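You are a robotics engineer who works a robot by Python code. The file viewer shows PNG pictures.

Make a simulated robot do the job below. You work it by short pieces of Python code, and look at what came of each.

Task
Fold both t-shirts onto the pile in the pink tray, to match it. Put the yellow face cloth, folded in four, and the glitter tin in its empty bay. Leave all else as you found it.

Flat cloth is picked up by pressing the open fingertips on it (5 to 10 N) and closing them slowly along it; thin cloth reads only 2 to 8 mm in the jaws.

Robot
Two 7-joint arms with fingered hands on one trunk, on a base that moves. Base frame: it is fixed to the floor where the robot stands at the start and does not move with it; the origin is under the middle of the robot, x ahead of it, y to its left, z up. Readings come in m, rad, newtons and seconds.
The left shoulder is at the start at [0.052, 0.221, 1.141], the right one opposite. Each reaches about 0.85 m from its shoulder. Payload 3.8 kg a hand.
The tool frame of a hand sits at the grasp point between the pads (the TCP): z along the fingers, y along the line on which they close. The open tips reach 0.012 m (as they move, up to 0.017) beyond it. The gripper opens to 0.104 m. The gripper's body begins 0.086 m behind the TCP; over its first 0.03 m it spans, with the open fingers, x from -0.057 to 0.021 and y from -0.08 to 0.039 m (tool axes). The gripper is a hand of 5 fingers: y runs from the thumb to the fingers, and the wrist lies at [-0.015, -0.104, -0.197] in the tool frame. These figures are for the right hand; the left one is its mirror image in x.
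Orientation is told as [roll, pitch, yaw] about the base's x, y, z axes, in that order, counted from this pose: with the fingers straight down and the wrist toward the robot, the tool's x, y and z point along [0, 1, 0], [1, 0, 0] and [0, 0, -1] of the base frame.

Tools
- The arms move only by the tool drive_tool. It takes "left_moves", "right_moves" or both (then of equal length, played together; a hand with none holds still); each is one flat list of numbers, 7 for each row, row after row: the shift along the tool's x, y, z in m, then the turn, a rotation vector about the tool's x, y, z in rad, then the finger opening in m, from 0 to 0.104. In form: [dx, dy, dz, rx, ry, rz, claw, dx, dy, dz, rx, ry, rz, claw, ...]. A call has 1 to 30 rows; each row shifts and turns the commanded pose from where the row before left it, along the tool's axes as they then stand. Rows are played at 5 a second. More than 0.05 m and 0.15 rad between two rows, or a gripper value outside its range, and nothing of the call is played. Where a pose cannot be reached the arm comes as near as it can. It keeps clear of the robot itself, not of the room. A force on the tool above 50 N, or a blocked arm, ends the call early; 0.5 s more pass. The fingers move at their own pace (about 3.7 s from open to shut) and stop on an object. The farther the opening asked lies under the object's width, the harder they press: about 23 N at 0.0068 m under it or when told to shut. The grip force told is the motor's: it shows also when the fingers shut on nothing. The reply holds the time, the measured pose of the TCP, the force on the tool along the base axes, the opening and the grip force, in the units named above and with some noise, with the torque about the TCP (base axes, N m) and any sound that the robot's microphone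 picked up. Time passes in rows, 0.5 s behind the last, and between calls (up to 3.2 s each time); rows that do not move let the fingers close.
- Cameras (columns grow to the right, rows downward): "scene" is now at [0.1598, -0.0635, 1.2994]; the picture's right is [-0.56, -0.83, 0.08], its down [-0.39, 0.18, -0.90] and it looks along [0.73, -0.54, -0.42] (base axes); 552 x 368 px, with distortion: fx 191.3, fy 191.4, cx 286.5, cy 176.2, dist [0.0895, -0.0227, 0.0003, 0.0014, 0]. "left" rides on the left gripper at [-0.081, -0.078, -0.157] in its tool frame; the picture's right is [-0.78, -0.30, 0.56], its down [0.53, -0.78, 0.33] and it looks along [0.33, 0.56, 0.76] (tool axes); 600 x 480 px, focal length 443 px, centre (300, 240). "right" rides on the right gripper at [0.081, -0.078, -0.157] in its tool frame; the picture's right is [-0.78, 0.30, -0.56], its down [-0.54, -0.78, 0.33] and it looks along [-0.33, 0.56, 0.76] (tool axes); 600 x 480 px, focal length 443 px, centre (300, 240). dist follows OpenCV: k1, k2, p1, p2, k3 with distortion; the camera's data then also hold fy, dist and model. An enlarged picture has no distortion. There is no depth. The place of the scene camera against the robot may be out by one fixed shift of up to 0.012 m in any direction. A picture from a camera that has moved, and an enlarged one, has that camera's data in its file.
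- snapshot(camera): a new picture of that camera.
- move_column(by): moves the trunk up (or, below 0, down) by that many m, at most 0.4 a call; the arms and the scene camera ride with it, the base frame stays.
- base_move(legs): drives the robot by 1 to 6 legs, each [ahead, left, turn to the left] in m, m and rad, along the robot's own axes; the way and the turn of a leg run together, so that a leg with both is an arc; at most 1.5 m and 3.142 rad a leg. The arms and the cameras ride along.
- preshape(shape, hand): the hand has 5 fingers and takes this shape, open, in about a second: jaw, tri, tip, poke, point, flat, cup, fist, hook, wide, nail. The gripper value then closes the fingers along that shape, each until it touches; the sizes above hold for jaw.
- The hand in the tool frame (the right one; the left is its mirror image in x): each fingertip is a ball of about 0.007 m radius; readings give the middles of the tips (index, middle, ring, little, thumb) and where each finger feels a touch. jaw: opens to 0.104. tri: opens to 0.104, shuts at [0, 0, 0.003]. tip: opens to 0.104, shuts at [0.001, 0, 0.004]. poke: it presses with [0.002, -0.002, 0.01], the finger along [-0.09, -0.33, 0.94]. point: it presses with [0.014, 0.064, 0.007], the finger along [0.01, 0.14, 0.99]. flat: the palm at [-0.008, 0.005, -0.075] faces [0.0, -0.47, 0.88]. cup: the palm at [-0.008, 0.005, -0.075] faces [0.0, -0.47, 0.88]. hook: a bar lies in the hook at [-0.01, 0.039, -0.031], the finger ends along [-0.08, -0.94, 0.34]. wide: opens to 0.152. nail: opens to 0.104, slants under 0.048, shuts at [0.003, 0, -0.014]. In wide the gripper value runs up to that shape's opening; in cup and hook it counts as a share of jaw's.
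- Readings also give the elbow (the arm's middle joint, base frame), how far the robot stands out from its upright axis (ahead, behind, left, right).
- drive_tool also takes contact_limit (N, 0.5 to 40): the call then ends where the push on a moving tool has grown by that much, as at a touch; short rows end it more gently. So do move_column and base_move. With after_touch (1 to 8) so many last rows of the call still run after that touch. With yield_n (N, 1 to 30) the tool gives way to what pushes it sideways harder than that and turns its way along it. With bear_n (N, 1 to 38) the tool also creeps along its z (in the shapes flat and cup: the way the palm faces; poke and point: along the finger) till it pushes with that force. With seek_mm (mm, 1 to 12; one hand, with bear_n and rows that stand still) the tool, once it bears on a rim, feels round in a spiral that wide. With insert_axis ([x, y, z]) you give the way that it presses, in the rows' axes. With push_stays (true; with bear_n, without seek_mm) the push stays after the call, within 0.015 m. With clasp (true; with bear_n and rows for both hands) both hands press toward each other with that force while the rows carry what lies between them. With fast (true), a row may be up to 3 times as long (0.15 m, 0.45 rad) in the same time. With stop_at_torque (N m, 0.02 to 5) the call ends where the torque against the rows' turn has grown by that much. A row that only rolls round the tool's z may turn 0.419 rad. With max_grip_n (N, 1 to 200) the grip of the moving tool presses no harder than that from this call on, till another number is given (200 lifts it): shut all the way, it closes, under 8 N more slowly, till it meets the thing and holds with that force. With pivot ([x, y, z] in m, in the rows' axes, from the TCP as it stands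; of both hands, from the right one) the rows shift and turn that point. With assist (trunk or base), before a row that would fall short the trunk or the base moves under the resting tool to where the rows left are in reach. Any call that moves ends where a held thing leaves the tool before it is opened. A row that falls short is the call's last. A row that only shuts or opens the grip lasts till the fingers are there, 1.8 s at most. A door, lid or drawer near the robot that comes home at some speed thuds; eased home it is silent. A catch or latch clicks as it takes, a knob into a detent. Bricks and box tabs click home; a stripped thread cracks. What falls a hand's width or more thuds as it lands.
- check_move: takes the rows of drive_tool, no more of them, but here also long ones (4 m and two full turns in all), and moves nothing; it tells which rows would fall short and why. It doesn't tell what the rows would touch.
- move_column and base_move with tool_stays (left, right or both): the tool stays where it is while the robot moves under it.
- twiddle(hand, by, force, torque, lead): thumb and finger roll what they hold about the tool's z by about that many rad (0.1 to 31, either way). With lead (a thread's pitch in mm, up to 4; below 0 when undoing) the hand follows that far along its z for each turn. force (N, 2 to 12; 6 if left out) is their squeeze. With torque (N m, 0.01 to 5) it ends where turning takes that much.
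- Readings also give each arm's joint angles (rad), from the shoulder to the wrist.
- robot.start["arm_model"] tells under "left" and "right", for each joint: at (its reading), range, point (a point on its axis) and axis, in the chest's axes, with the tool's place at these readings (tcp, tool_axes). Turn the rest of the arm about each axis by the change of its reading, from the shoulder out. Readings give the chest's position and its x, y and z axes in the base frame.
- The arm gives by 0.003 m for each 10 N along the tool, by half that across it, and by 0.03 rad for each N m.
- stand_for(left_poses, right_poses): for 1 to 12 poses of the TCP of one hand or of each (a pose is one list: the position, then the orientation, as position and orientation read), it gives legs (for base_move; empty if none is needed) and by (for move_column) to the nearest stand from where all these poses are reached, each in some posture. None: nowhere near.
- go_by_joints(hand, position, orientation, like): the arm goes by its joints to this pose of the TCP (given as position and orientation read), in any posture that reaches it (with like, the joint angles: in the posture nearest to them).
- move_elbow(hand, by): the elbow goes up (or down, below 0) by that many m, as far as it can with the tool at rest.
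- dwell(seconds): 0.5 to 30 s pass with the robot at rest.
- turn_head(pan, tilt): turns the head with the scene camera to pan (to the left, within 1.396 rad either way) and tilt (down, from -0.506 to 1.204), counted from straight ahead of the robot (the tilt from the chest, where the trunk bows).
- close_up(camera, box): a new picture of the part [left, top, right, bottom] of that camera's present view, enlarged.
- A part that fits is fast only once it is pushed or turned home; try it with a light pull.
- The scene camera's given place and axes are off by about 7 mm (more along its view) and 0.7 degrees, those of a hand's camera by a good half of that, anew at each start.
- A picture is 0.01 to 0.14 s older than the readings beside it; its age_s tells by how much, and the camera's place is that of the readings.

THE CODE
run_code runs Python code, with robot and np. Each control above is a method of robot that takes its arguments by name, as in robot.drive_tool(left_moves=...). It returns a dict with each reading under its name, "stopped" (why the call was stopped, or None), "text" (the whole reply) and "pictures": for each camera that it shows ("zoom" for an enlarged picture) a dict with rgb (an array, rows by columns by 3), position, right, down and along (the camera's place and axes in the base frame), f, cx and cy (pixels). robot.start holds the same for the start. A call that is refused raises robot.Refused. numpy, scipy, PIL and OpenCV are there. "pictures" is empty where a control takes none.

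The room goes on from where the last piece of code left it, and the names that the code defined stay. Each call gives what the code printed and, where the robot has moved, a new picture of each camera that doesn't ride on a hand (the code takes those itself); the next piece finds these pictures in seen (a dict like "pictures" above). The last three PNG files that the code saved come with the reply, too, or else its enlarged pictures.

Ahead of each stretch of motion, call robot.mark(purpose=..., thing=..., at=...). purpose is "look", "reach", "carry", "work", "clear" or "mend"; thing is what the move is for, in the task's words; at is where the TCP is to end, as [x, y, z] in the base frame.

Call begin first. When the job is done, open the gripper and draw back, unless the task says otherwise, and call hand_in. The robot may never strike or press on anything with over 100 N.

Request:
begin()

```text
The code runs in /workdir/runs/start0.
time_s: 0.0
left_position: [0.5683, 0.0835, 1.0574]
left_orientation: [-0.002, 0.008, 0.001]
left_force: [0.0, 0.0, 0.0]
left_ft_torque: [0.0, 0.0, 0.0]
left_opening: 0.1036
left_grip_force: 0.2
left_shape: jaw
left_fingertips: [[-0.0059, 0.0577, 0.0027], [0.0112, 0.0588, 0.0036], [0.0275, 0.0603, 0.0003], [0.0425, 0.057, -0.0193], [0.0006, -0.059, 0.0021]]
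left_joint angles: [1.545, 0.55, -1.031, 1.738, 0.916, -1.705, 0.956]
left_elbow: [0.313, 0.3521, 1.1112]
right_position: [0.4253, -0.2498, 1.0879]
right_orientation: [0.002, 0.002, 0.008]
right_force: [0.0, 0.0, 0.0]
right_ft_torque: [0.0, 0.0, 0.0]
right_opening: 0.1036
right_grip_force: 0.1
right_shape: jaw
right_fingertips: [[0.0053, 0.0578, 0.0032], [-0.0106, 0.059, 0.004], [-0.0279, 0.0587, 0.0005], [-0.0434, 0.0576, -0.0191], [0.0003, -0.0594, 0.0022]]
right_joint angles: [0.168, 1.965, 0.387, 2.302, 1.641, -1.152, 0.904]
right_elbow: [0.077, -0.486, 1.2639]
trunk travel left (down, up): [-0.22, 0.236]
robot x, y, heading: [0.0005, 0.003, -0.001]
stands out: [0.65, 0.32, 0.43, 0.56]
chest position: [0.0129, 0.0002, 1.1469]
chest axes: [[0.9891, 0.0, -0.1471], [0.0, 1.0, 0.0], [0.1471, 0.0, 0.9891]]
head pan, tilt: [-0.599, 0.316]
at 0 s; pictures: scene
```

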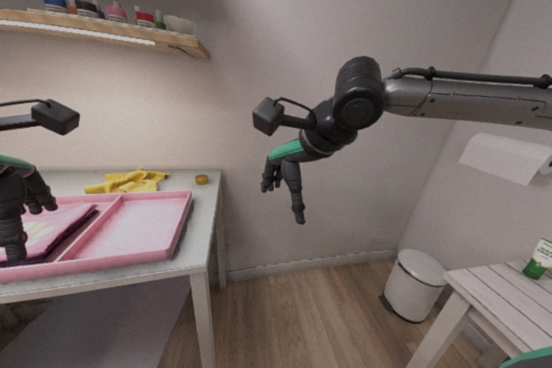

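```python
print(robot.start.keys())
print({k:v for k,v in robot.start.items() if k not in ('pictures','text')})
robot.mark(purpose="look", thing="table with the t-shirts and the pink tray", at=[0.5683,0.0835,1.0574])
r=robot.turn_head(pan=0.25, tilt=0.6)
print(r['text'])
from PIL import Image
def save(p,name,scale=1):
    im=Image.fromarray(np.asarray(p['rgb']).astype(np.uint8))
    if scale!=1: im=im.resize((int(im.width*scale),int(im.height*scale)),Image.LANCZOS)
    im.save(name)
for c in ('left','right'):
    s=robot.snapshot(camera=c)
    p=s['pictures'][c]
    print({k:v for k,v in p.items() if k!='rgb'})
    save(p,c+'.png')
```

```text
dict_keys(['stopped', 'text', 'time_s', 'left_position', 'left_orientation', 'left_force', 'left_ft_torque', 'left_opening', 'left_grip_force', 'left_shape', 'left_fingertips', 'left_joint angles', 'left_elbow', 'right_position', 'right_orientation', 'right_force', 'right_ft_torque', 'right_opening', 'right_grip_force', 'right_shape', 'right_fingertips', 'right_joint angles', 'right_elbow', 'trunk travel left (down, up)', 'robot x, y, heading', 'stands out', 'chest position', 'chest axes', 'head pan, tilt', 'pictures', 'arm_model'])
{'stopped': None, 'time_s': 0.0, 'left_position': [0.5683, 0.0835, 1.0574], 'left_orientation': [-0.002, 0.008, 0.001], 'left_force': [0.0, 0.0, 0.0], 'left_ft_torque': [0.0, 0.0, 0.0], 'left_opening': 0.1036, 'left_grip_force': 0.2, 'left_shape': 'jaw', 'left_fingertips': [[-0.0059, 0.0577, 0.0027], [0.0112, 0.0588, 0.0036], [0.0275, 0.0603, 0.0003], [0.0425, 0.057, -0.0193], [0.0006, -0.059, 0.0021]], 'left_joint angles': [1.545, 0.55, -1.031, 1.738, 0.916, -1.705, 0.956], 'left_elbow': [0.313, 0.3521, 1.1112], 'right_position': [0.4253, -0.2498, 1.0879], 'right_orientation': [0.002, 0.002, 0.008], 'right_force':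 [0.0, 0.0, 0.0], 'right_ft_torque': [0.0, 0.0, 0.0], 'right_opening': 0.1036, 'right_grip_force': 0.1, 'right_shape': 'jaw', 'right_fingertips': [[0.0053, 0.0578, 0.0032], [-0.0106, 0.059, 0.004], [-0.0279, 0.0587, 0.0005], [-0.0434, 0.0576, -0.0191], [0.0003, -0.0594, 0.0022]], 'right_joint angles': [0.168, 1.965, 0.387, 2.302, 1.641, -1.152, 0.904], 'right_elbow': [0.077, -0.486, 1.2639], 'trunk travel left (down, up)': [-0.22, 0.236], 'robot x, y, heading': [0.0005, 0.003, -0.001], 'stands out': [0.65, 0.32, 0.43, 0.56], 'chest position': [0.0129, 0.0002, 1.1469], 'chest axes': [[0.9891, 0.0, -0.1471], [0.0, 1.0, 0.0], [0.1471, 0.0, 0.9891]], 'head pan, tilt': [-0.599, 0.316], 'arm_model': {'left': {'at': [1.54531, 0.55013, -1.03062, 1.73922, 0.91647, -1.70431, 0.95661], 'range': [[-1.15192, 2.96706], [-0.40143, 2.56563], [-2.56563, 2.56563], [0.03491, 2.51327], [-2.86234, 2.86234], [-2.00713, 2.00713], [-3.00197, 3.00197]], 'point': [[0.0397, 0.1521, 0.0002], [0.0397, 0.2212, 0.0002], [0.1144, 0.267, -0.0017], [0.3022, 0.3522, 0.0088], [0.3621, 0.279, 0.0631], [0.4316, 0.0987, 0.1744], [0.4705, 0.0987, 0.1355]], 'axis': [[0.0, -1.0, 0.0], [0.0252, 0.0, 0.9997], [-0.8522, -0.5227, 0.0215], [0.2471, -0.4384, -0.8641], [-0.3118, 0.8084, -0.4993], [-0.5775, -0.5786, -0.576], [-0.7062, 0.0001, 0.708]], 'slides': [False, False, False, False, False, False, False], 'tcp': [0.5623, 0.0836, -0.0065], 'tool_axes': [[-0.0019, 1.0, -0.002], [0.9904, 0.0022, 0.1379], [0.1379, -0.0018, -0.9904]]}, 'right': {'at': [0.16808, 1.96472, 0.38659, 2.30244, 1.63991, -1.15244, 0.90391], 'range': [[-1.15192, 2.96706], [-0.40143, 2.56563], [-2.56563, 2.56563], [0.03491, 2.51327], [-2.86234, 2.86234], [-2.00713, 2.00713], [-3.00197, 3.00197]], 'point': [[0.0397, -0.152, 0.0002], [0.0397, -0.221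, 0.0002], [0.0341, -0.3019, 0.0334], [0.0462, -0.4864, 0.1255], [0.1329, -0.4278, 0.1561], [0.2844, -0.2662, 0.1824], [0.3235, -0.2658, 0.1438]], 'axis': [[0.0, -1.0, 0.0], [-0.9859, 0.0, -0.1675], [-0.0643, -0.9234, 0.3785], [-0.515, 0.3556, 0.78], [0.679, 0.7246, 0.118], [0.5575, -0.6135, 0.5592], [0.7122, 0.0075, -0.7019]], 'slides': [False, False, False, False, False, False, False], 'tcp': [0.4164, -0.2498, 0.0026], 'tool_axes': [[-0.0097, 1.0, 0.0008], [0.9892, 0.0095, 0.1464], [0.1464, 0.0022, -0.9892]]}}}
time_s: 1.6
left_position: [0.5682, 0.0835, 1.0574]
left_orientation: [-0.002, 0.008, 0.001]
left_force: [-0.2, 0.2, 0.1]
left_ft_torque: [-0.02, -0.02, -0.01]
left_opening: 0.1036
left_grip_force: 0.0
left_shape: jaw
left_fingertips: [[-0.0059, 0.0577, 0.0027], [0.0112, 0.0588, 0.0036], [0.0275, 0.0603, 0.0003], [0.0425, 0.057, -0.0193], [0.0006, -0.059, 0.0021]]
left_joint angles: [1.545, 0.55, -1.031, 1.738, 0.916, -1.705, 0.956]
left_elbow: [0.313, 0.3521, 1.1112]
right_position: [0.4253, -0.2498, 1.0879]
right_orientation: [0.002, 0.0, 0.008]
right_force: [-0.1, -0.1, 0.0]
right_ft_torque: [0.01, -0.01, 0.0]
right_opening: 0.1036
right_grip_force: 0.2
right_shape: jaw
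right_fingertips: [[0.0053, 0.0578, 0.0032], [-0.0106, 0.059, 0.004], [-0.0279, 0.0587, 0.0005], [-0.0434, 0.0576, -0.0191], [0.0003, -0.0594, 0.0022]]
right_joint angles: [0.168, 1.965, 0.387, 2.302, 1.641, -1.152, 0.904]
right_elbow: [0.077, -0.486, 1.2639]
trunk travel left (down, up): [-0.22, 0.236]
robot x, y, heading: [0.0005, 0.003, -0.001]
stands out: [0.65, 0.32, 0.43, 0.56]
chest position: [0.0129, 0.0002, 1.1469]
chest axes: [[0.9891, 0.0, -0.1471], [0.0, 1.0, 0.0001], [0.1471, -0.0001, 0.9891]]
head pan, tilt: [0.25, 0.6]
{'position': array([0.4912, 0.0027, 1.2155]), 'right': array([-0.2998, -0.7778, -0.5524]), 'down': array([-0.7821,  0.532 , -0.3245]), 'along': array([ 0.5463,  0.3347, -0.7678]), 'f': 443.4, 'cx': 300.0, 'cy': 240.0, 'age_s': 0.084}
{'position': array([ 0.3466, -0.1701,  1.2455]), 'right': array([ 0.3054, -0.7745,  0.554 ]), 'down': array([-0.7721, -0.5419, -0.332 ]), 'along': array([ 0.5574, -0.3263, -0.7635]), 'f': 443.4, 'cx': 300.0, 'cy': 240.0, 'age_s': 0.096}
at 2 s; pictures: scene, left.png, right.png
```

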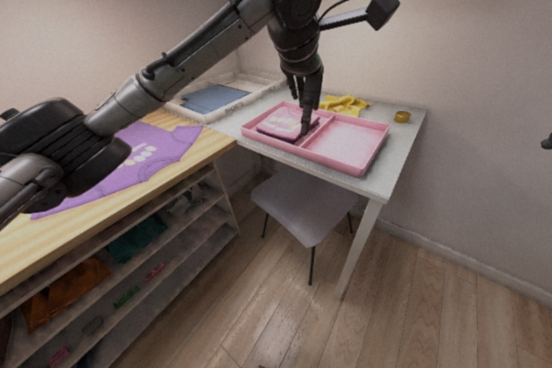

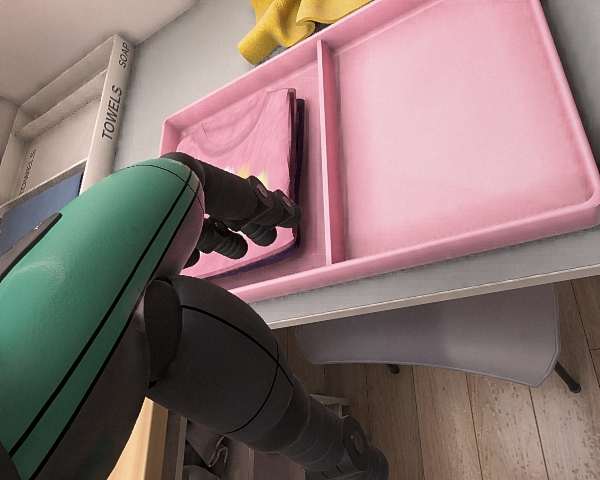

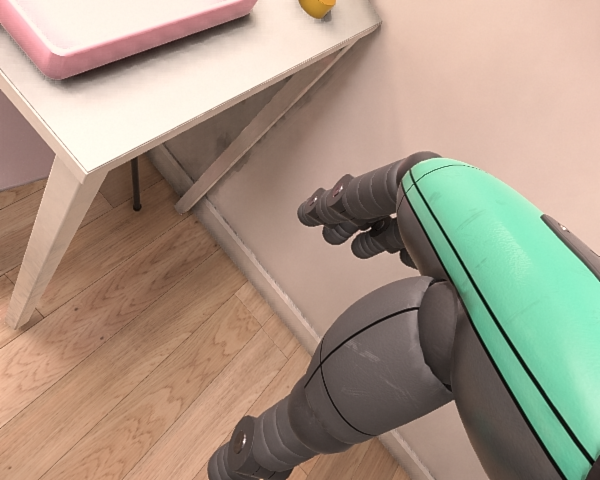

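```python
p=seen['scene']
print({k:v for k,v in p.items() if k!='rgb'})
save(p,'scene0.png',2)
S0=p
z=robot.close_up(camera='scene',box=[220,70,440,216])
print({k:v for k,v in z['pictures']['zoom'].items() if k!='rgb'}, z['pictures']['zoom']['rgb'].shape)
save(z['pictures']['zoom'],'z1.png'); Z1=z['pictures']['zoom']
z=robot.close_up(camera='scene',box=[0,50,280,236])
save(z['pictures']['zoom'],'z2.png'); Z2=z['pictures']['zoom']
```

```text
{'position': array([0.164 , 0.0259, 1.2674]), 'right': array([ 0.2449, -0.9689, -0.0365]), 'down': array([-0.6628, -0.1399, -0.7356]), 'along': array([ 0.7076,  0.2044, -0.6765]), 'f': 191.3, 'cx': 286.5, 'cy': 176.2, 'fy': 191.4, 'dist': array([ 0.0895, -0.0227,  0.0003,  0.0014,  0.    ]), 'model': 'radial', 'age_s': 0.105}
{'position': array([0.164 , 0.0259, 1.2674]), 'right': array([ 0.2449, -0.9689, -0.0365]), 'down': array([-0.6628, -0.1399, -0.7356]), 'along': array([ 0.7076,  0.2044, -0.6765]), 'f': 498.2, 'cx': 171.1, 'cy': 269.1, 'age_s': 0.105} (372, 552, 3)
at 2 s; pictures: scene0.png, z1.png, z2.png
```

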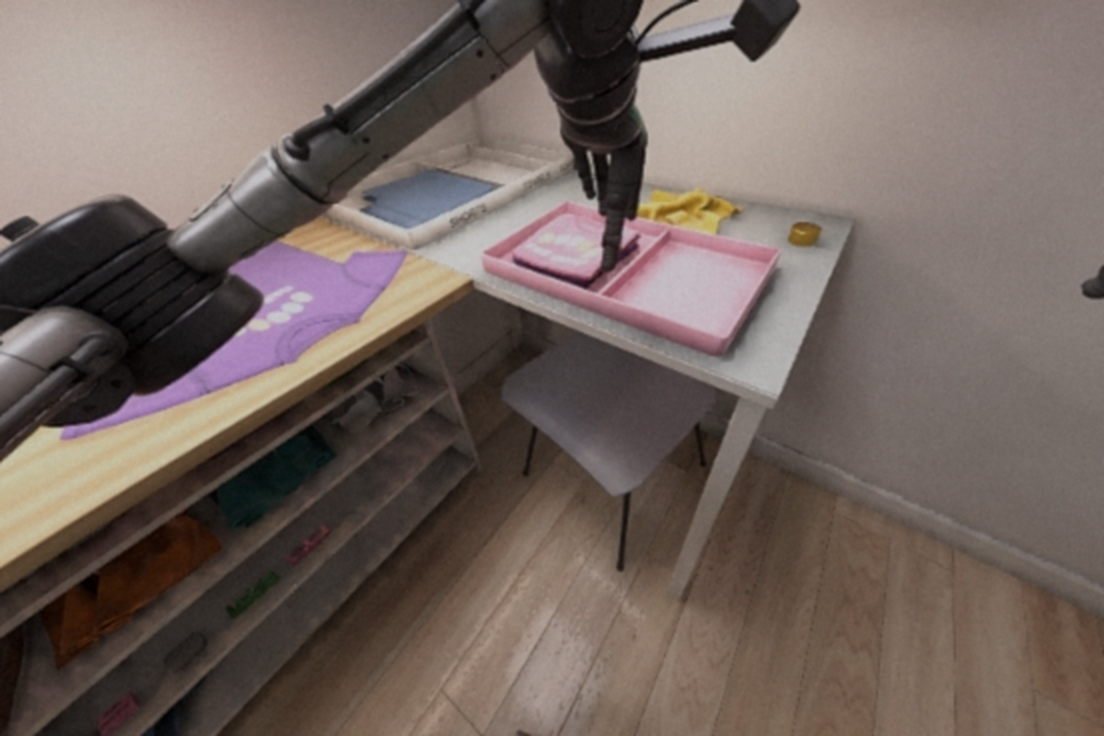

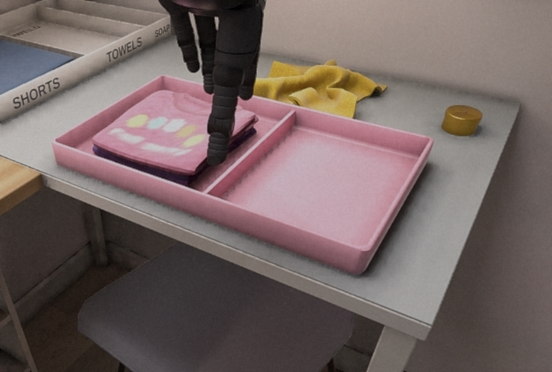

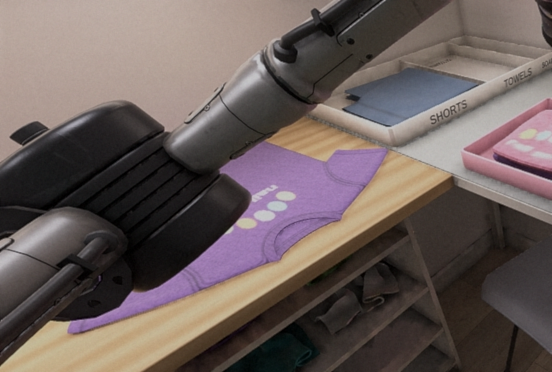

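```python
robot.mark(purpose="look", thing="t-shirts on the bench", at=[0.5683,0.0835,1.0574])
r=robot.turn_head(pan=1.39, tilt=0.6)
s=robot.snapshot(camera='scene'); S1=s['pictures']['scene']
print({k:v for k,v in S1.items() if k!='rgb'})
save(S1,'scene1.png',2)
```

```text
{'position': array([0.0822, 0.1032, 1.2796]), 'right': array([ 0.9728, -0.1811, -0.1447]), 'down': array([-0.2226, -0.5554, -0.8012]), 'along': array([ 0.0647,  0.8116, -0.5806]), 'f': 191.3, 'cx': 286.5, 'cy': 176.2, 'fy': 191.4, 'dist': array([ 0.0895, -0.0227,  0.0003,  0.0014,  0.    ]), 'model': 'radial', 'age_s': 0.093}
at 3 s; pictures: scene, scene1.png
```

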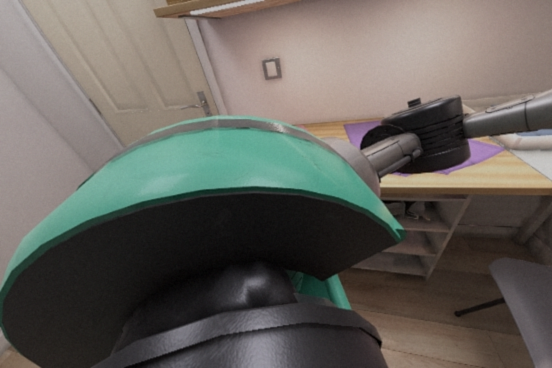

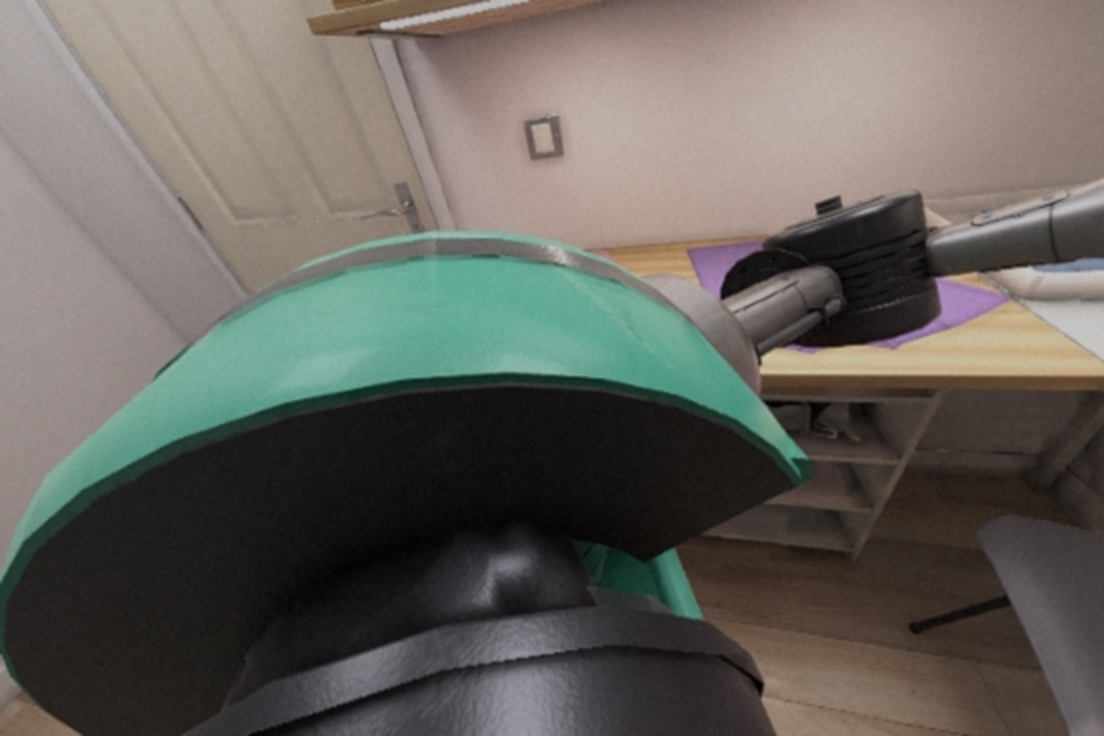

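```python
import cv2
def ray(p,u,v):
    if 'dist' in p and p.get('dist') is not None:
        K=np.array([[p['f'],0,p['cx']],[0,p.get('fy',p['f']),p['cy']],[0,0,1]])
        x,y=cv2.undistortPoints(np.array([[[u,v]]],float),K,np.array(p['dist'],float)).ravel()
    else:
        x=(u-p['cx'])/p['f']; y=(v-p['cy'])/p['f']
    d=np.array(p['along'])+x*np.array(p['right'])+y*np.array(p['down'])
    return np.array(p['position'],float),d/np.linalg.norm(d)
def onz(p,u,v,z):
    o,d=ray(p,u,v); return o+d*(z-o[2])/d[2]
def tri(*obs):
    A=np.zeros((3,3));b=np.zeros(3);rs=[ray(*o) for o in obs]
    for o,d in rs:
        M=np.eye(3)-np.outer(d,d);A+=M;b+=M@o
    X=np.linalg.solve(A,b)
    return X,[float(np.linalg.norm(np.cross(X-o,d))) for o,d in rs]
def proj(p,X):
    X=np.atleast_2d(np.array(X,float))-p['position']
    c=np.stack([X@p['right'],X@p['down'],X@p['along']],1)
    x=c[:,0]/c[:,2];y=c[:,1]/c[:,2]
    if p.get('dist') is not None:
        k1,k2,p1,p2,k3=p['dist'];r2=x*x+y*y;g=1+k1*r2+k2*r2*r2+k3*r2**3
        x,y=x*g+2*p1*x*y+p2*(r2+2*x*x),y*g+p1*(r2+2*y*y)+2*p2*x*y
    return np.stack([x*p['f']+p['cx'],y*p.get('fy',p['f'])+p['cy']],1)
np.set_printoptions(precision=4,suppress=True)
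L0=robot.snapshot(camera='left')['pictures']['left']
R0=robot.snapshot(camera='right')['pictures']['right']
SS=robot.start['pictures']['scene']
print('corner FR',tri((R0,84,175),(Z1,431,325),(SS,207,265)))
print('corner BR',tri((R0,381,22),(Z1,521,102),(SS,222,171)))
print('tray FR top',tri((L0,598,205),(Z1,369,250),(SS,172,250)))
print('tray div F',tri((L0,334,264),(Z1,208,195)))
print('tray div B',tri((L0,322,38),(Z1,295,110)))
print('tray BL',tri((L0,165,122),(Z1,163,76)))
print('tin',tri((R0,317,3),(Z1,462,120),(SS,201,179)))
```

```text
corner FR (array([ 0.5311, -0.124 ,  0.8917]), [0.0026922354281896494, 0.0028952764186785055, 0.0035572547891594667])
corner BR (array([ 1.001 , -0.3021,  0.9169]), [0.000741474176833995, 0.004431030399334432, 0.003966716433663493])
tray FR top (array([ 0.6   , -0.062 ,  0.9141]), [0.0027458041987137175, 0.006092102478680345, 0.005238139882243419])
tray div F (array([0.6644, 0.1155, 0.9196]), [0.003967551878355278, 0.0039675518783553534])
tray div B (array([0.8627, 0.0284, 0.9454]), [0.0033272889038903665, 0.003327288903890338])
tray BL (array([0.9666, 0.2496, 0.934 ]), [0.008710974689260671, 0.008710974689260605])
tin (array([ 0.919 , -0.2031,  0.9233]), [0.008209889131899262, 0.001010097471154109, 0.008681131397101438])
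at 3 s; pictures: none, as the robot has not moved
```

```python
from PIL import ImageDraw
def plan(p,z,xr,yr,res=0.002,grid=0.1,name=None,O=(0,0),th=0.0):
    # picture: up = +x', left = +y' (frame at O turned by th)
    xs=np.arange(xr[1],xr[0],-res); ys=np.arange(yr[1],yr[0],-res)
    XX,YY=np.meshgrid(xs,ys,indexing='ij')
    c,s=np.cos(th),np.sin(th)
    P=np.stack([O[0]+c*XX.ravel()-s*YY.ravel(),O[1]+s*XX.ravel()+c*YY.ravel(),np.full(XX.size,z)],1)
    uv=proj(p,P)
    D=(P-p['position']); dep=D@p['along']
    ok=(dep>0.02)&(np.hypot(D@p['right'],D@p['down'])/np.maximum(dep,1e-6)<1.75)
    uv[~ok]=-100
    im=cv2.remap(np.asarray(p['rgb']).astype(np.uint8),uv[:,0].reshape(XX.shape).astype(np.float32),uv[:,1].reshape(XX.shape).astype(np.float32),cv2.INTER_CUBIC)
    I=Image.fromarray(im);d=ImageDraw.Draw(I,'RGBA')
    if grid:
        for x in np.arange(np.ceil(xr[0]/grid)*grid,xr[1],grid):
            v=(xr[1]-x)/res; d.line([(0,v),(I.width,v)],fill=(0,255,255,70)); d.text((2,v),'%.2f'%x,fill=(255,0,0,255))
        for y in np.arange(np.ceil(yr[0]/grid)*grid,yr[1],grid):
            u=(yr[1]-y)/res; d.line([(u,0),(u,I.height)],fill=(0,255,255,70)); d.text((u+1,2),'%.2f'%y,fill=(255,0,0,255))
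    if name: I.save(name)
    return I
plan(S0,0.89,(-0.6,1.5),(-0.6,1.6),0.0025,name='p0.png')
plan(S1,0.89,(-0.6,1.5),(-0.6,1.6),0.0025,name='p1.png')
plan(SS,0.89,(-0.6,1.5),(-1.5,0.7),0.0025,name='p2.png')
```

```text
at 3 s; pictures: p0.png, p1.png, p2.png
```

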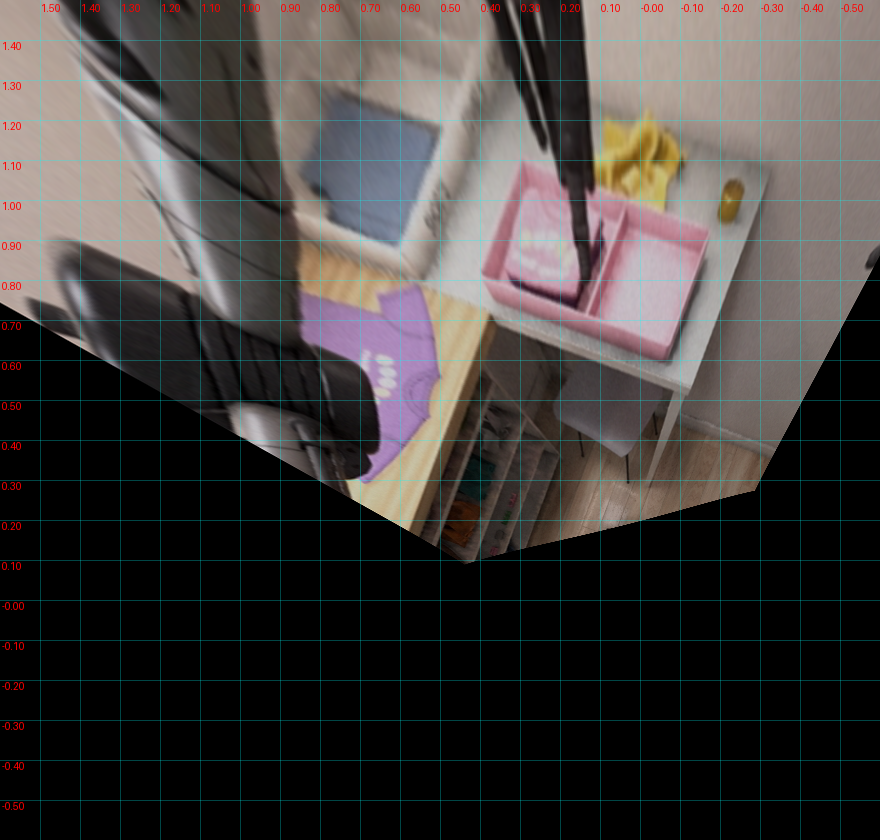

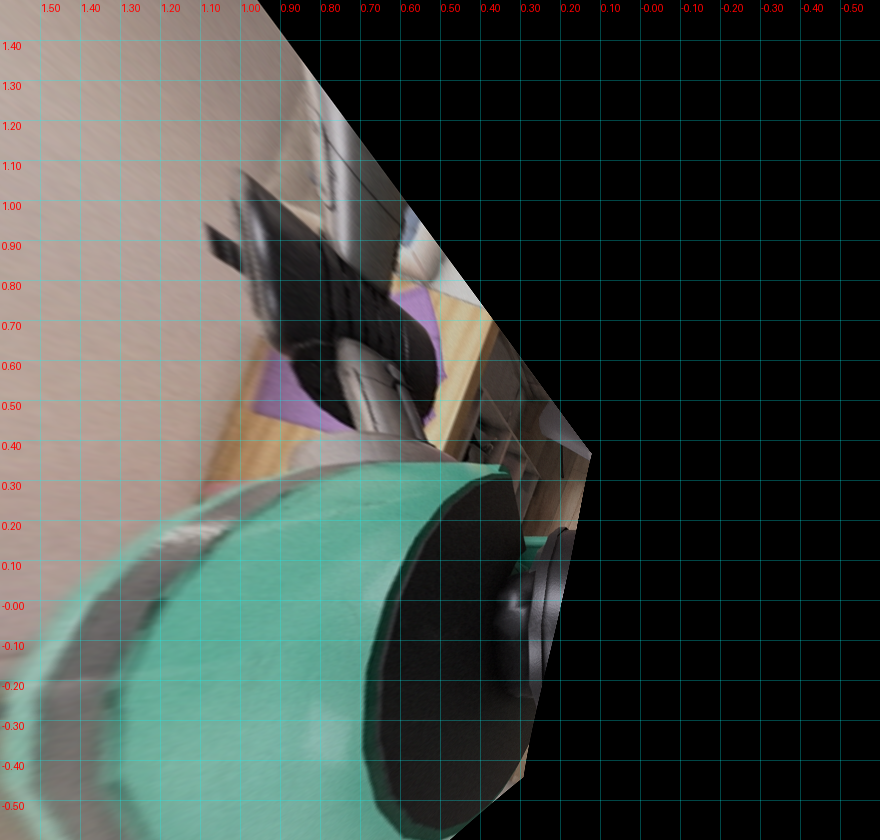

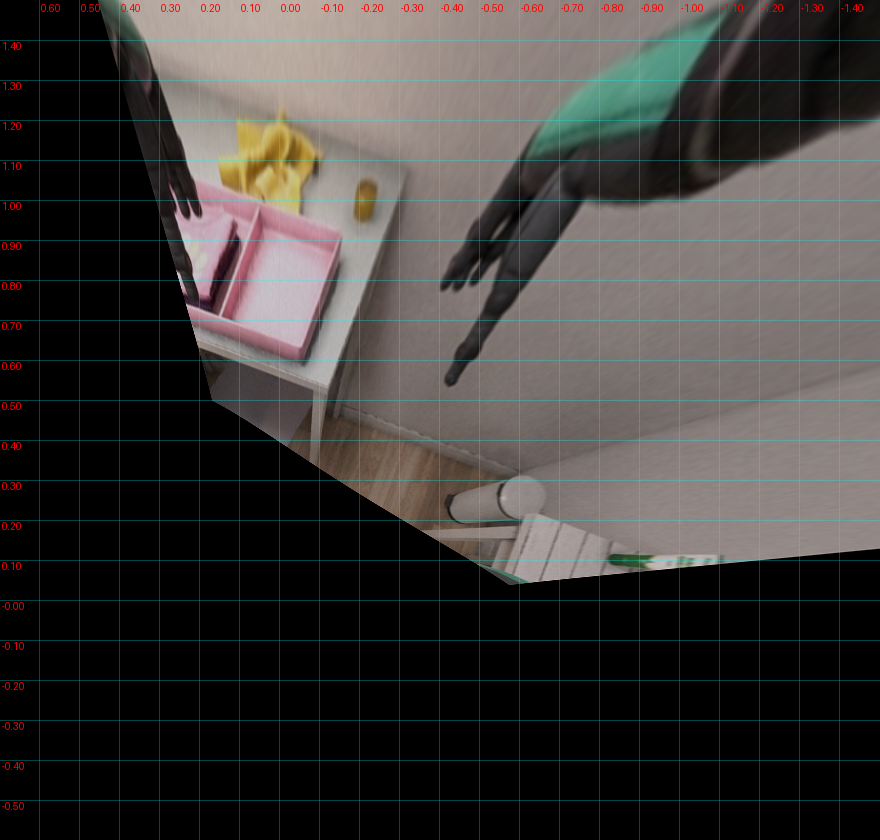

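```python
z=robot.close_up(camera='left',box=[140,60,360,300]); ZL1=z['pictures']['zoom']; save(ZL1,'z1.png',1.5)
z=robot.close_up(camera='left',box=[250,180,340,290]); ZL2=z['pictures']['zoom']; save(ZL2,'z2.png',1.5)
z=robot.close_up(camera='left',box=[220,0,380,130]); ZL3=z['pictures']['zoom']; save(ZL3,'z3.png',1.5)
```

```text
at 3 s; pictures: z1.png, z2.png, z3.png
```

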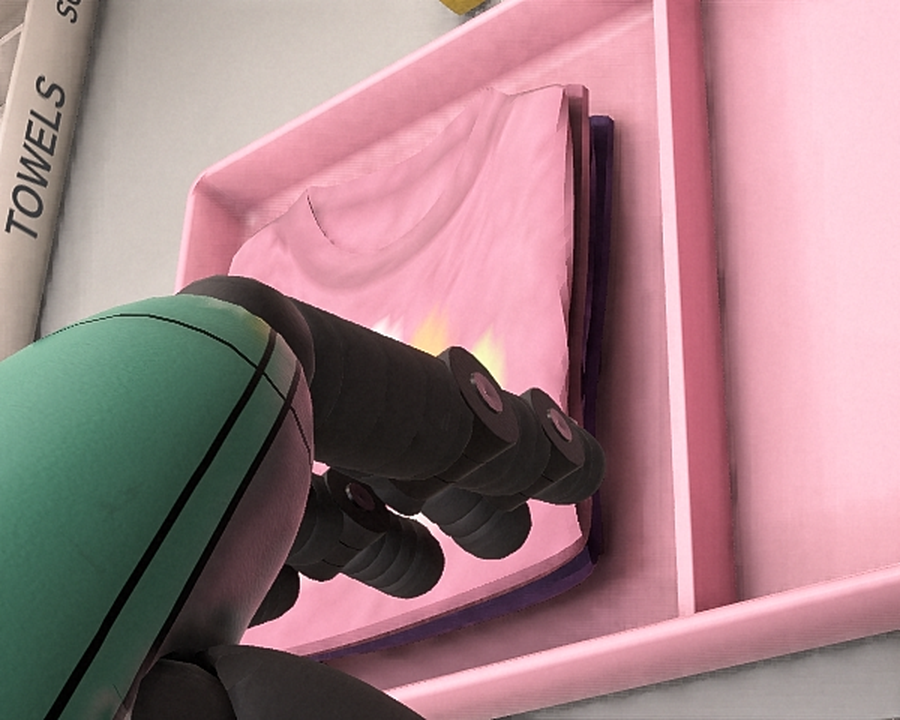

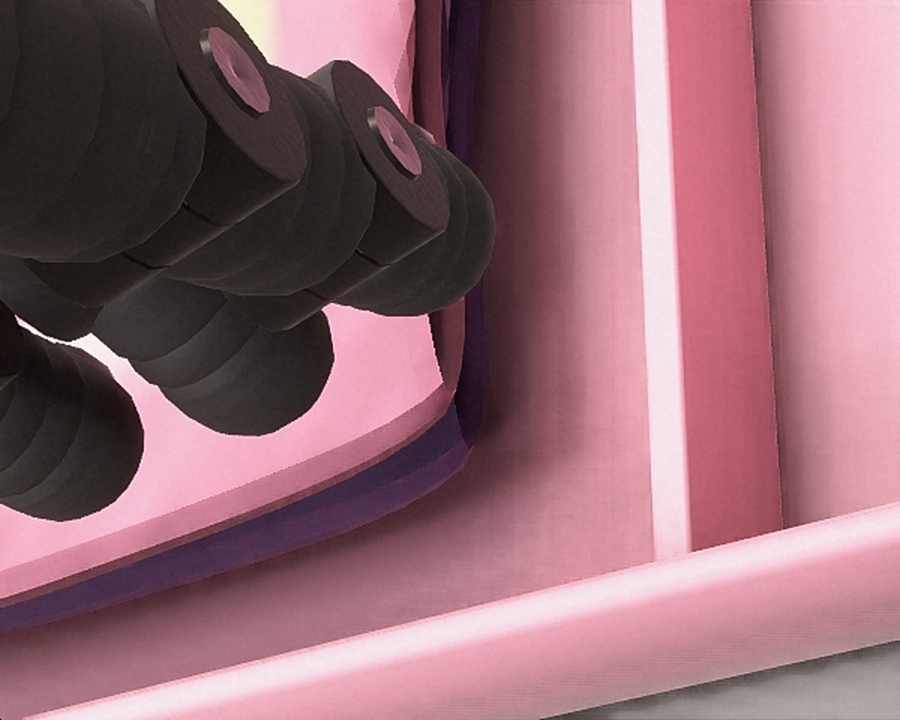

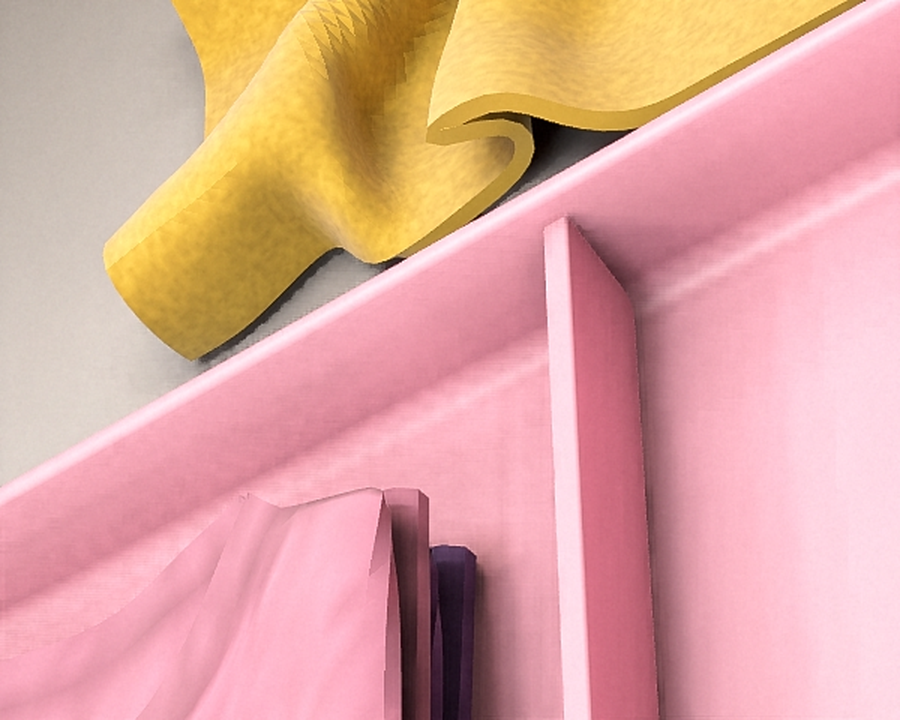

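```python
def brief(r,keys=('time_s','stopped','left_position','left_orientation','left_force','left_opening','left_grip_force','left_elbow','right_position','right_orientation','right_force','right_opening','right_grip_force','right_elbow','robot x, y, heading','chest position','stands out')):
    global ST
    ST=r
    for k in keys:
        if k in r: print(k,r[k])
robot.mark(purpose="reach", thing="t-shirts on the bench", at=[0.13,0.56,1.22])
r=robot.move_column(by=0.17); brief(r); print(r['chest axes'])
r=robot.base_move(legs=[[0,0,1.2]]); brief(r)
r=robot.turn_head(pan=0.0,tilt=0.75)
s=robot.snapshot(camera='scene'); S2=s['pictures']['scene']; save(S2,'scene2.png',2)
print({k:v for k,v in S2.items() if k!='rgb'})
L2=robot.snapshot(camera='left')['pictures']['left']; save(L2,'left.png')
R2=robot.snapshot(camera='right')['pictures']['right']; save(R2,'right.png')
```

```text
time_s 6.0
stopped None
left_position [0.5685, 0.0837, 1.2259]
left_orientation [-0.003, 0.012, 0.0]
left_force [0.0, -0.2, 0.1]
left_opening 0.1036
left_grip_force 0.2
left_elbow [0.2841, 0.3, 1.237]
right_position [0.4261, -0.2502, 1.2569]
right_orientation [0.002, 0.005, 0.007]
right_force [-0.3, -0.2, 0.0]
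right_opening 0.1036
right_grip_force 0.0
right_elbow [0.061, -0.466, 1.4739]
robot x, y, heading [0.0005, 0.003, -0.001]
chest position [-0.0255, -0.0003, 1.3193]
stands out [0.65, 0.32, 0.38, 0.54]
[[0.9999, 0.0, -0.0135], [0.0, 1.0, 0.0001], [0.0135, -0.0001, 0.9999]]
time_s 9.2
stopped None
left_position [0.1359, 0.5581, 1.2274]
left_orientation [-0.005, 0.012, 1.187]
left_force [-0.4, 0.0, 0.0]
left_opening 0.1036
left_grip_force 0.0
left_elbow [-0.171, 0.376, 1.2381]
right_position [0.3913, 0.3008, 1.2583]
right_orientation [0.002, 0.004, 1.194]
right_force [-0.2, 0.1, 0.0]
right_opening 0.1036
right_grip_force 0.0
right_elbow [0.455, -0.1188, 1.4738]
robot x, y, heading [-0.001, -0.0016, 1.185]
chest position [-0.0099, -0.0239, 1.3196]
stands out [0.65, 0.38, 0.38, 0.54]
{'position': array([0.0391, 0.0958, 1.4438]), 'right': array([ 0.9265, -0.3763, -0.0001]), 'down': array([-0.2599, -0.6398, -0.7233]), 'along': array([ 0.2721,  0.6701, -0.6906]), 'f': 191.3, 'cx': 286.5, 'cy': 176.2, 'fy': 191.4, 'dist': array([ 0.0895, -0.0227,  0.0003,  0.0014,  0.    ]), 'model': 'radial', 'age_s': 0.106}
at 11 s; pictures: scene, scene2.png, left.png, right.png
```

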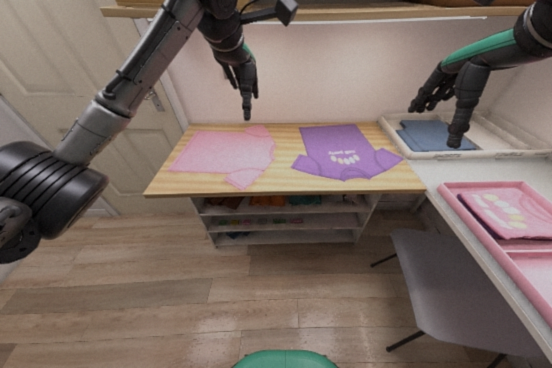

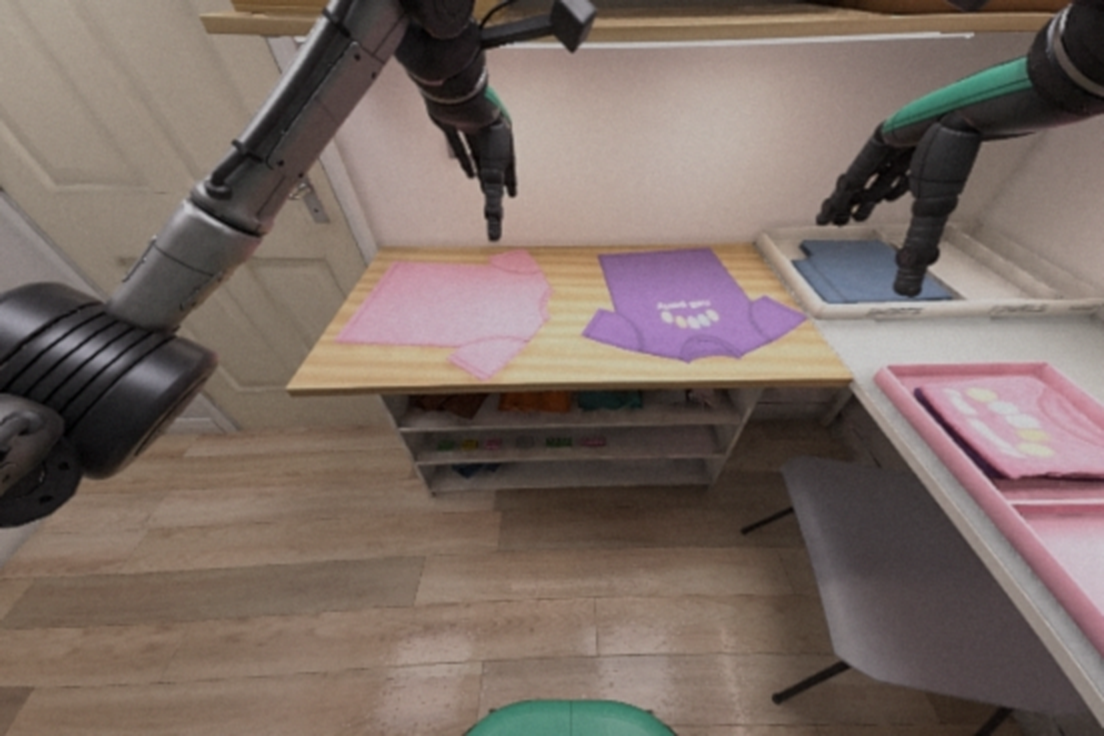

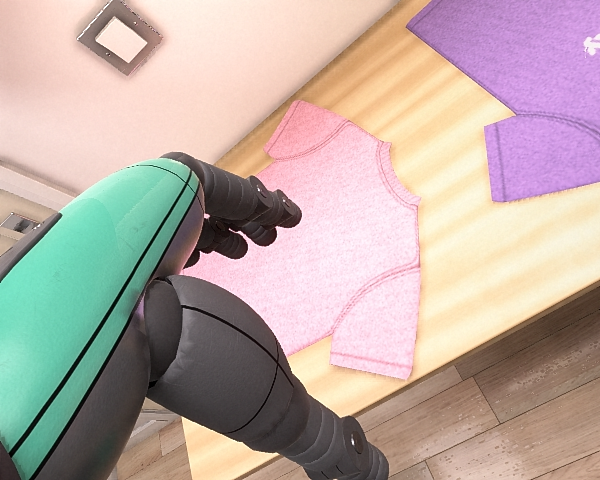

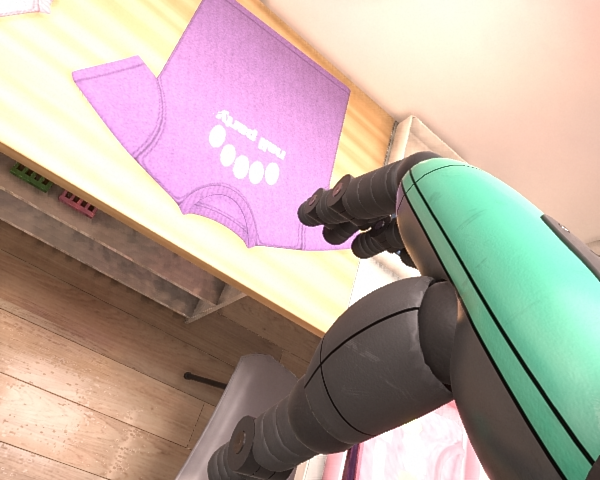

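```python
def zoom(cam,box,name=None,scale=1.5):
    z=robot.close_up(camera=cam,box=box)['pictures']['zoom']
    if name: save(z,name,scale)
    return z
ZA=zoom('scene',[140,100,300,206],'z1.png',2)
ZB=zoom('scene',[280,100,440,206],'z2.png',2)
ZC=zoom('scene',[420,160,552,290],'z3.png',2)
```

```text
at 11 s; pictures: z1.png, z2.png, z3.png
```

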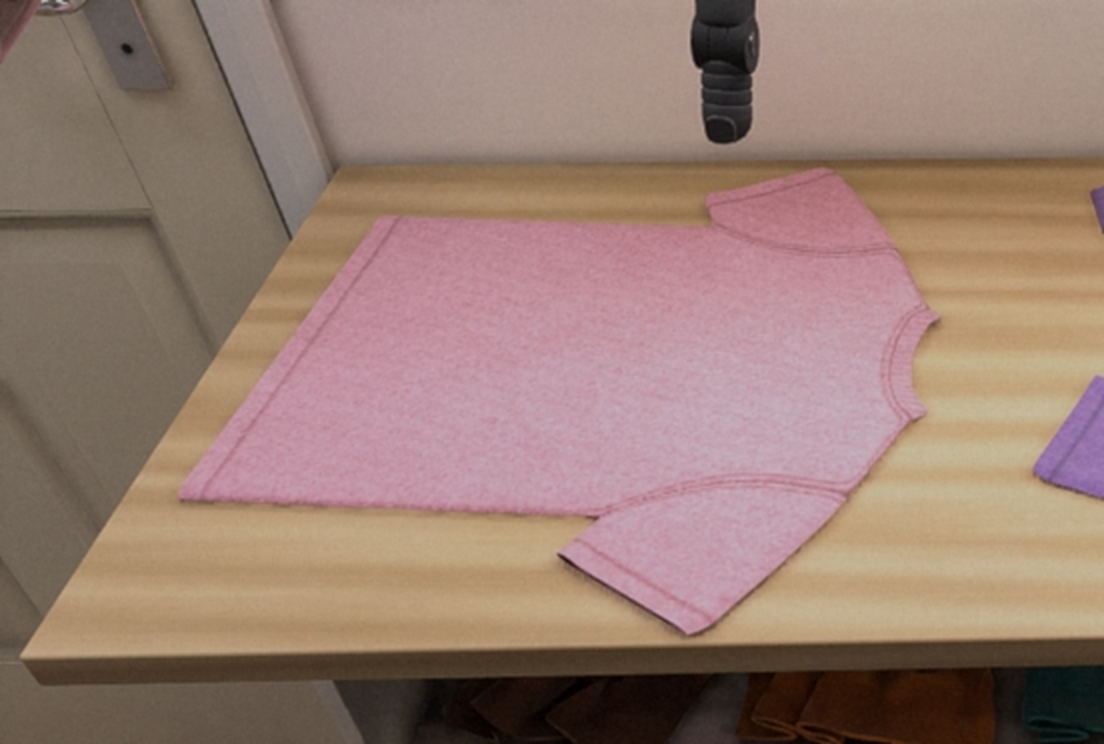

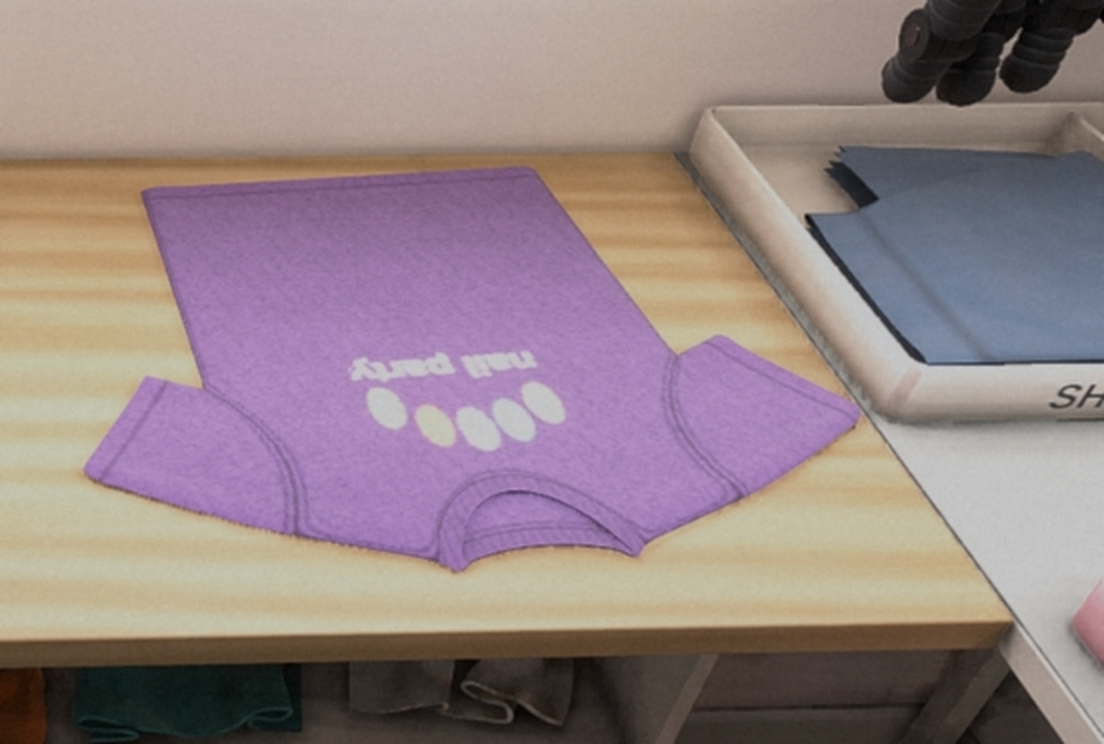

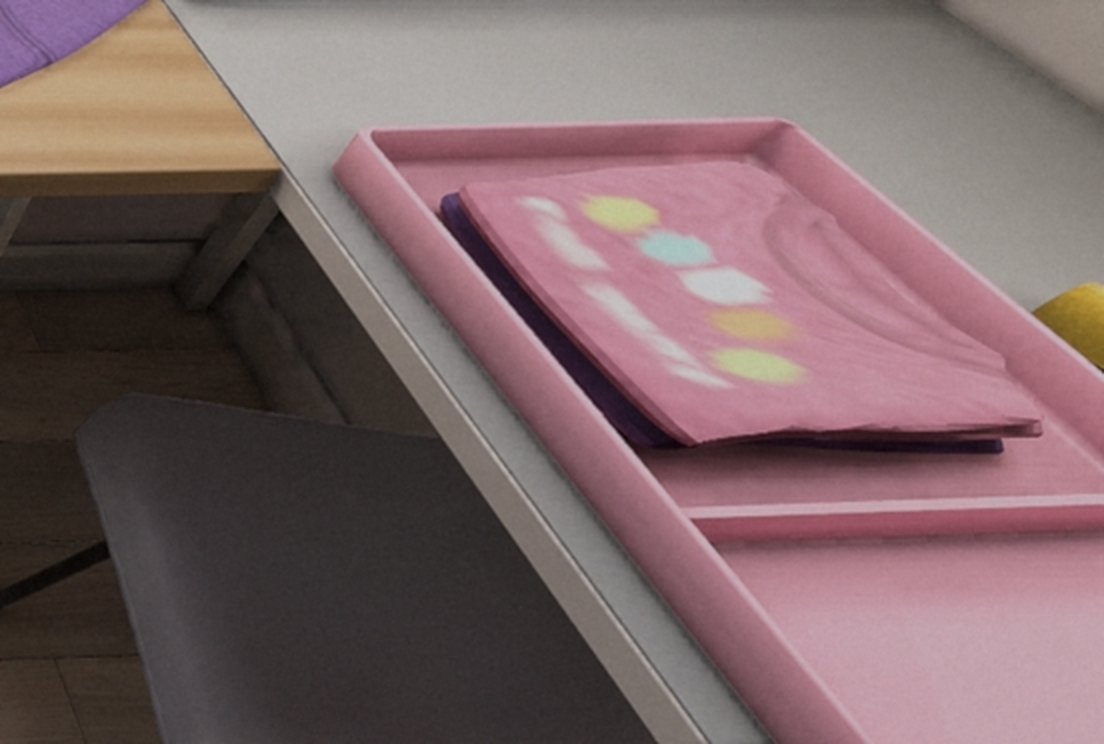

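```python
print(ZA['rgb'].shape)
pts={'pink near sleeve tip':((ZA,692/2,633/2),(L2,410,379)),
'pink near sleeve low':((ZA,559/2,554/2),(L2,330,364)),
'pink far sleeve tip':((ZA,829/2,168/2),(L2,297,99)),
'pink collar far':((ZA,939/2,319/2),(L2,391,143)),
'pink collar near':((ZA,926/2,412/2),(L2,421,199)),
'purple L sleeve tip':((ZB,85/2,472/2),(L2,493,201),(R2,73,73)),
'purple L sleeve low':((ZB,147/2,376/2),(L2,484,126),(R2,139,56)),
'purple L hem':((ZB,142/2,190/2),(L2,406,27)),
'purple R hem':((ZB,533/2,168/2),(R2,350,90)),
'purple collar L':((ZB,457/2,572/2),(R2,184,214)),
'purple collar R':((ZB,640/2,555/2),(R2,249,248)),
'bench FL':((ZA,21/2,657/2),(S2,143.5,194)),
}
for k,v in pts.items():
    if k=='bench FL': continue
    print(k,tri(*v))
print('tray BL',tri((ZC,790/2,119/2),(Z1,163,76),(L0,165,122)))
print('tray FL',tri((ZC,364/2,129/2),(Z1,53,142)))
print('tray div F',tri((ZC,683/2,511/2),(L0,334,264),(Z1,208,195)))
print('pile BR',tri((ZC,1040/2,420/2),(ZL1,585/1.5,86/1.5)))
print('pile FR',tri((ZC,695/2,443/2),(ZL1,583/1.5,537/1.5)))
print('inner corner',tri((ZC,280/2,170/2),(Z1,42,174)))
```

```text
(372, 552, 3)
pink near sleeve tip (array([0.0761, 0.622 , 0.8873]), [0.008030626308266694, 0.008030626308266623])
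pink near sleeve low (array([0.0179, 0.7097, 0.8883]), [0.008151227660476042, 0.008151227660476011])
pink far sleeve tip (array([0.276 , 1.0168, 0.9279]), [0.0069983887422747386, 0.006998388742274725])
pink collar far (array([0.2937, 0.8313, 0.9054]), [0.004123076039592117, 0.004123076039592218])
pink collar near (array([0.2529, 0.7451, 0.8998]), [0.003971975376494684, 0.0039719753764947685])
purple L sleeve tip (array([0.2933, 0.6702, 0.8999]), [0.002847716981956165, 0.0034830442430515184, 0.0029261257218371074])
purple L sleeve low (array([0.3643, 0.7344, 0.9066]), [0.001876492749200239, 0.002371689419920852, 0.001446857305455394])
purple L hem (array([0.4408, 0.9141, 0.9298]), [0.00045659078433391015, 0.0004565907843337624])
purple R hem (array([0.7222, 0.8241, 0.9373]), [0.0021192930297271586, 0.002119293029726988])
purple collar L (array([0.4545, 0.517 , 0.8945]), [0.0034217183854423996, 0.0034217183854422725])
purple collar R (array([0.5462, 0.4815, 0.9078]), [0.0057817363691660805, 0.005781736369166279])
tray BL (array([0.9836, 0.2559, 0.9307]), [0.009278444422570909, 0.005215763546685402, 0.013228055999699999])
tray FL (array([0.7376, 0.3525, 0.9343]), [0.0032397567543106624, 0.0032397567543107925])
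tray div F (array([0.6659, 0.1168, 0.9213]), [0.004979957484683888, 0.006158959572961629, 0.0024876590199068285])
pile BR (array([0.8494, 0.0781, 0.939 ]), [0.008733356991488795, 0.008733356991489062])
pile FR (array([0.7041, 0.1368, 0.927 ]), [0.0039630949363086, 0.003963094936308633])
inner corner (array([0.7071, 0.3643, 0.8982]), [0.0017302876282912748, 0.0017302876282913368])
at 11 s; pictures: none, as the robot has not moved
```

```python
from scipy.spatial.transform import Rotation as Rot
from scipy.optimize import least_squares
R0TOOL=np.array([[0,1,0],[1,0,0],[0,0,-1]],float).T
def Rtool(o): return Rot.from_euler('xyz',o).as_matrix()@R0TOOL
def tips(r,h):
    return np.array(r[h+'_position'])+np.array(r[h+'_fingertips'])@Rtool(r[h+'_orientation']).T
ST2=robot.snapshot(camera='scene')
print([k for k in ST2.keys()])
ZF1=zoom('scene',[205,50,295,130],'z1.png',1.5)
ZF2=zoom('scene',[400,70,490,155],'z2.png',1.5)
for z,h,n in ((ZF1,'left','z1.png'),(ZF2,'right','z2.png')):
    uv=proj(z,tips(ST,h))*1.5; I=Image.open(n); d=ImageDraw.Draw(I)
    for u,v in uv: d.ellipse([u-3,v-3,u+3,v+3],fill='red')
    I.save(n); print(uv)
```

```text
['stopped', 'text', 'taken', 'pictures']
[[468.2719 357.9411]
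 [424.04   359.379 ]
 [380.6622 349.4554]
 [330.8226 300.4538]
 [408.7908 503.6674]]
[[178.9027 287.5351]
 [227.0304 288.0478]
 [288.1922 277.7208]
 [372.8073 217.1671]
 [414.4725 505.4815]]
at 11 s; pictures: z1.png, z2.png
```

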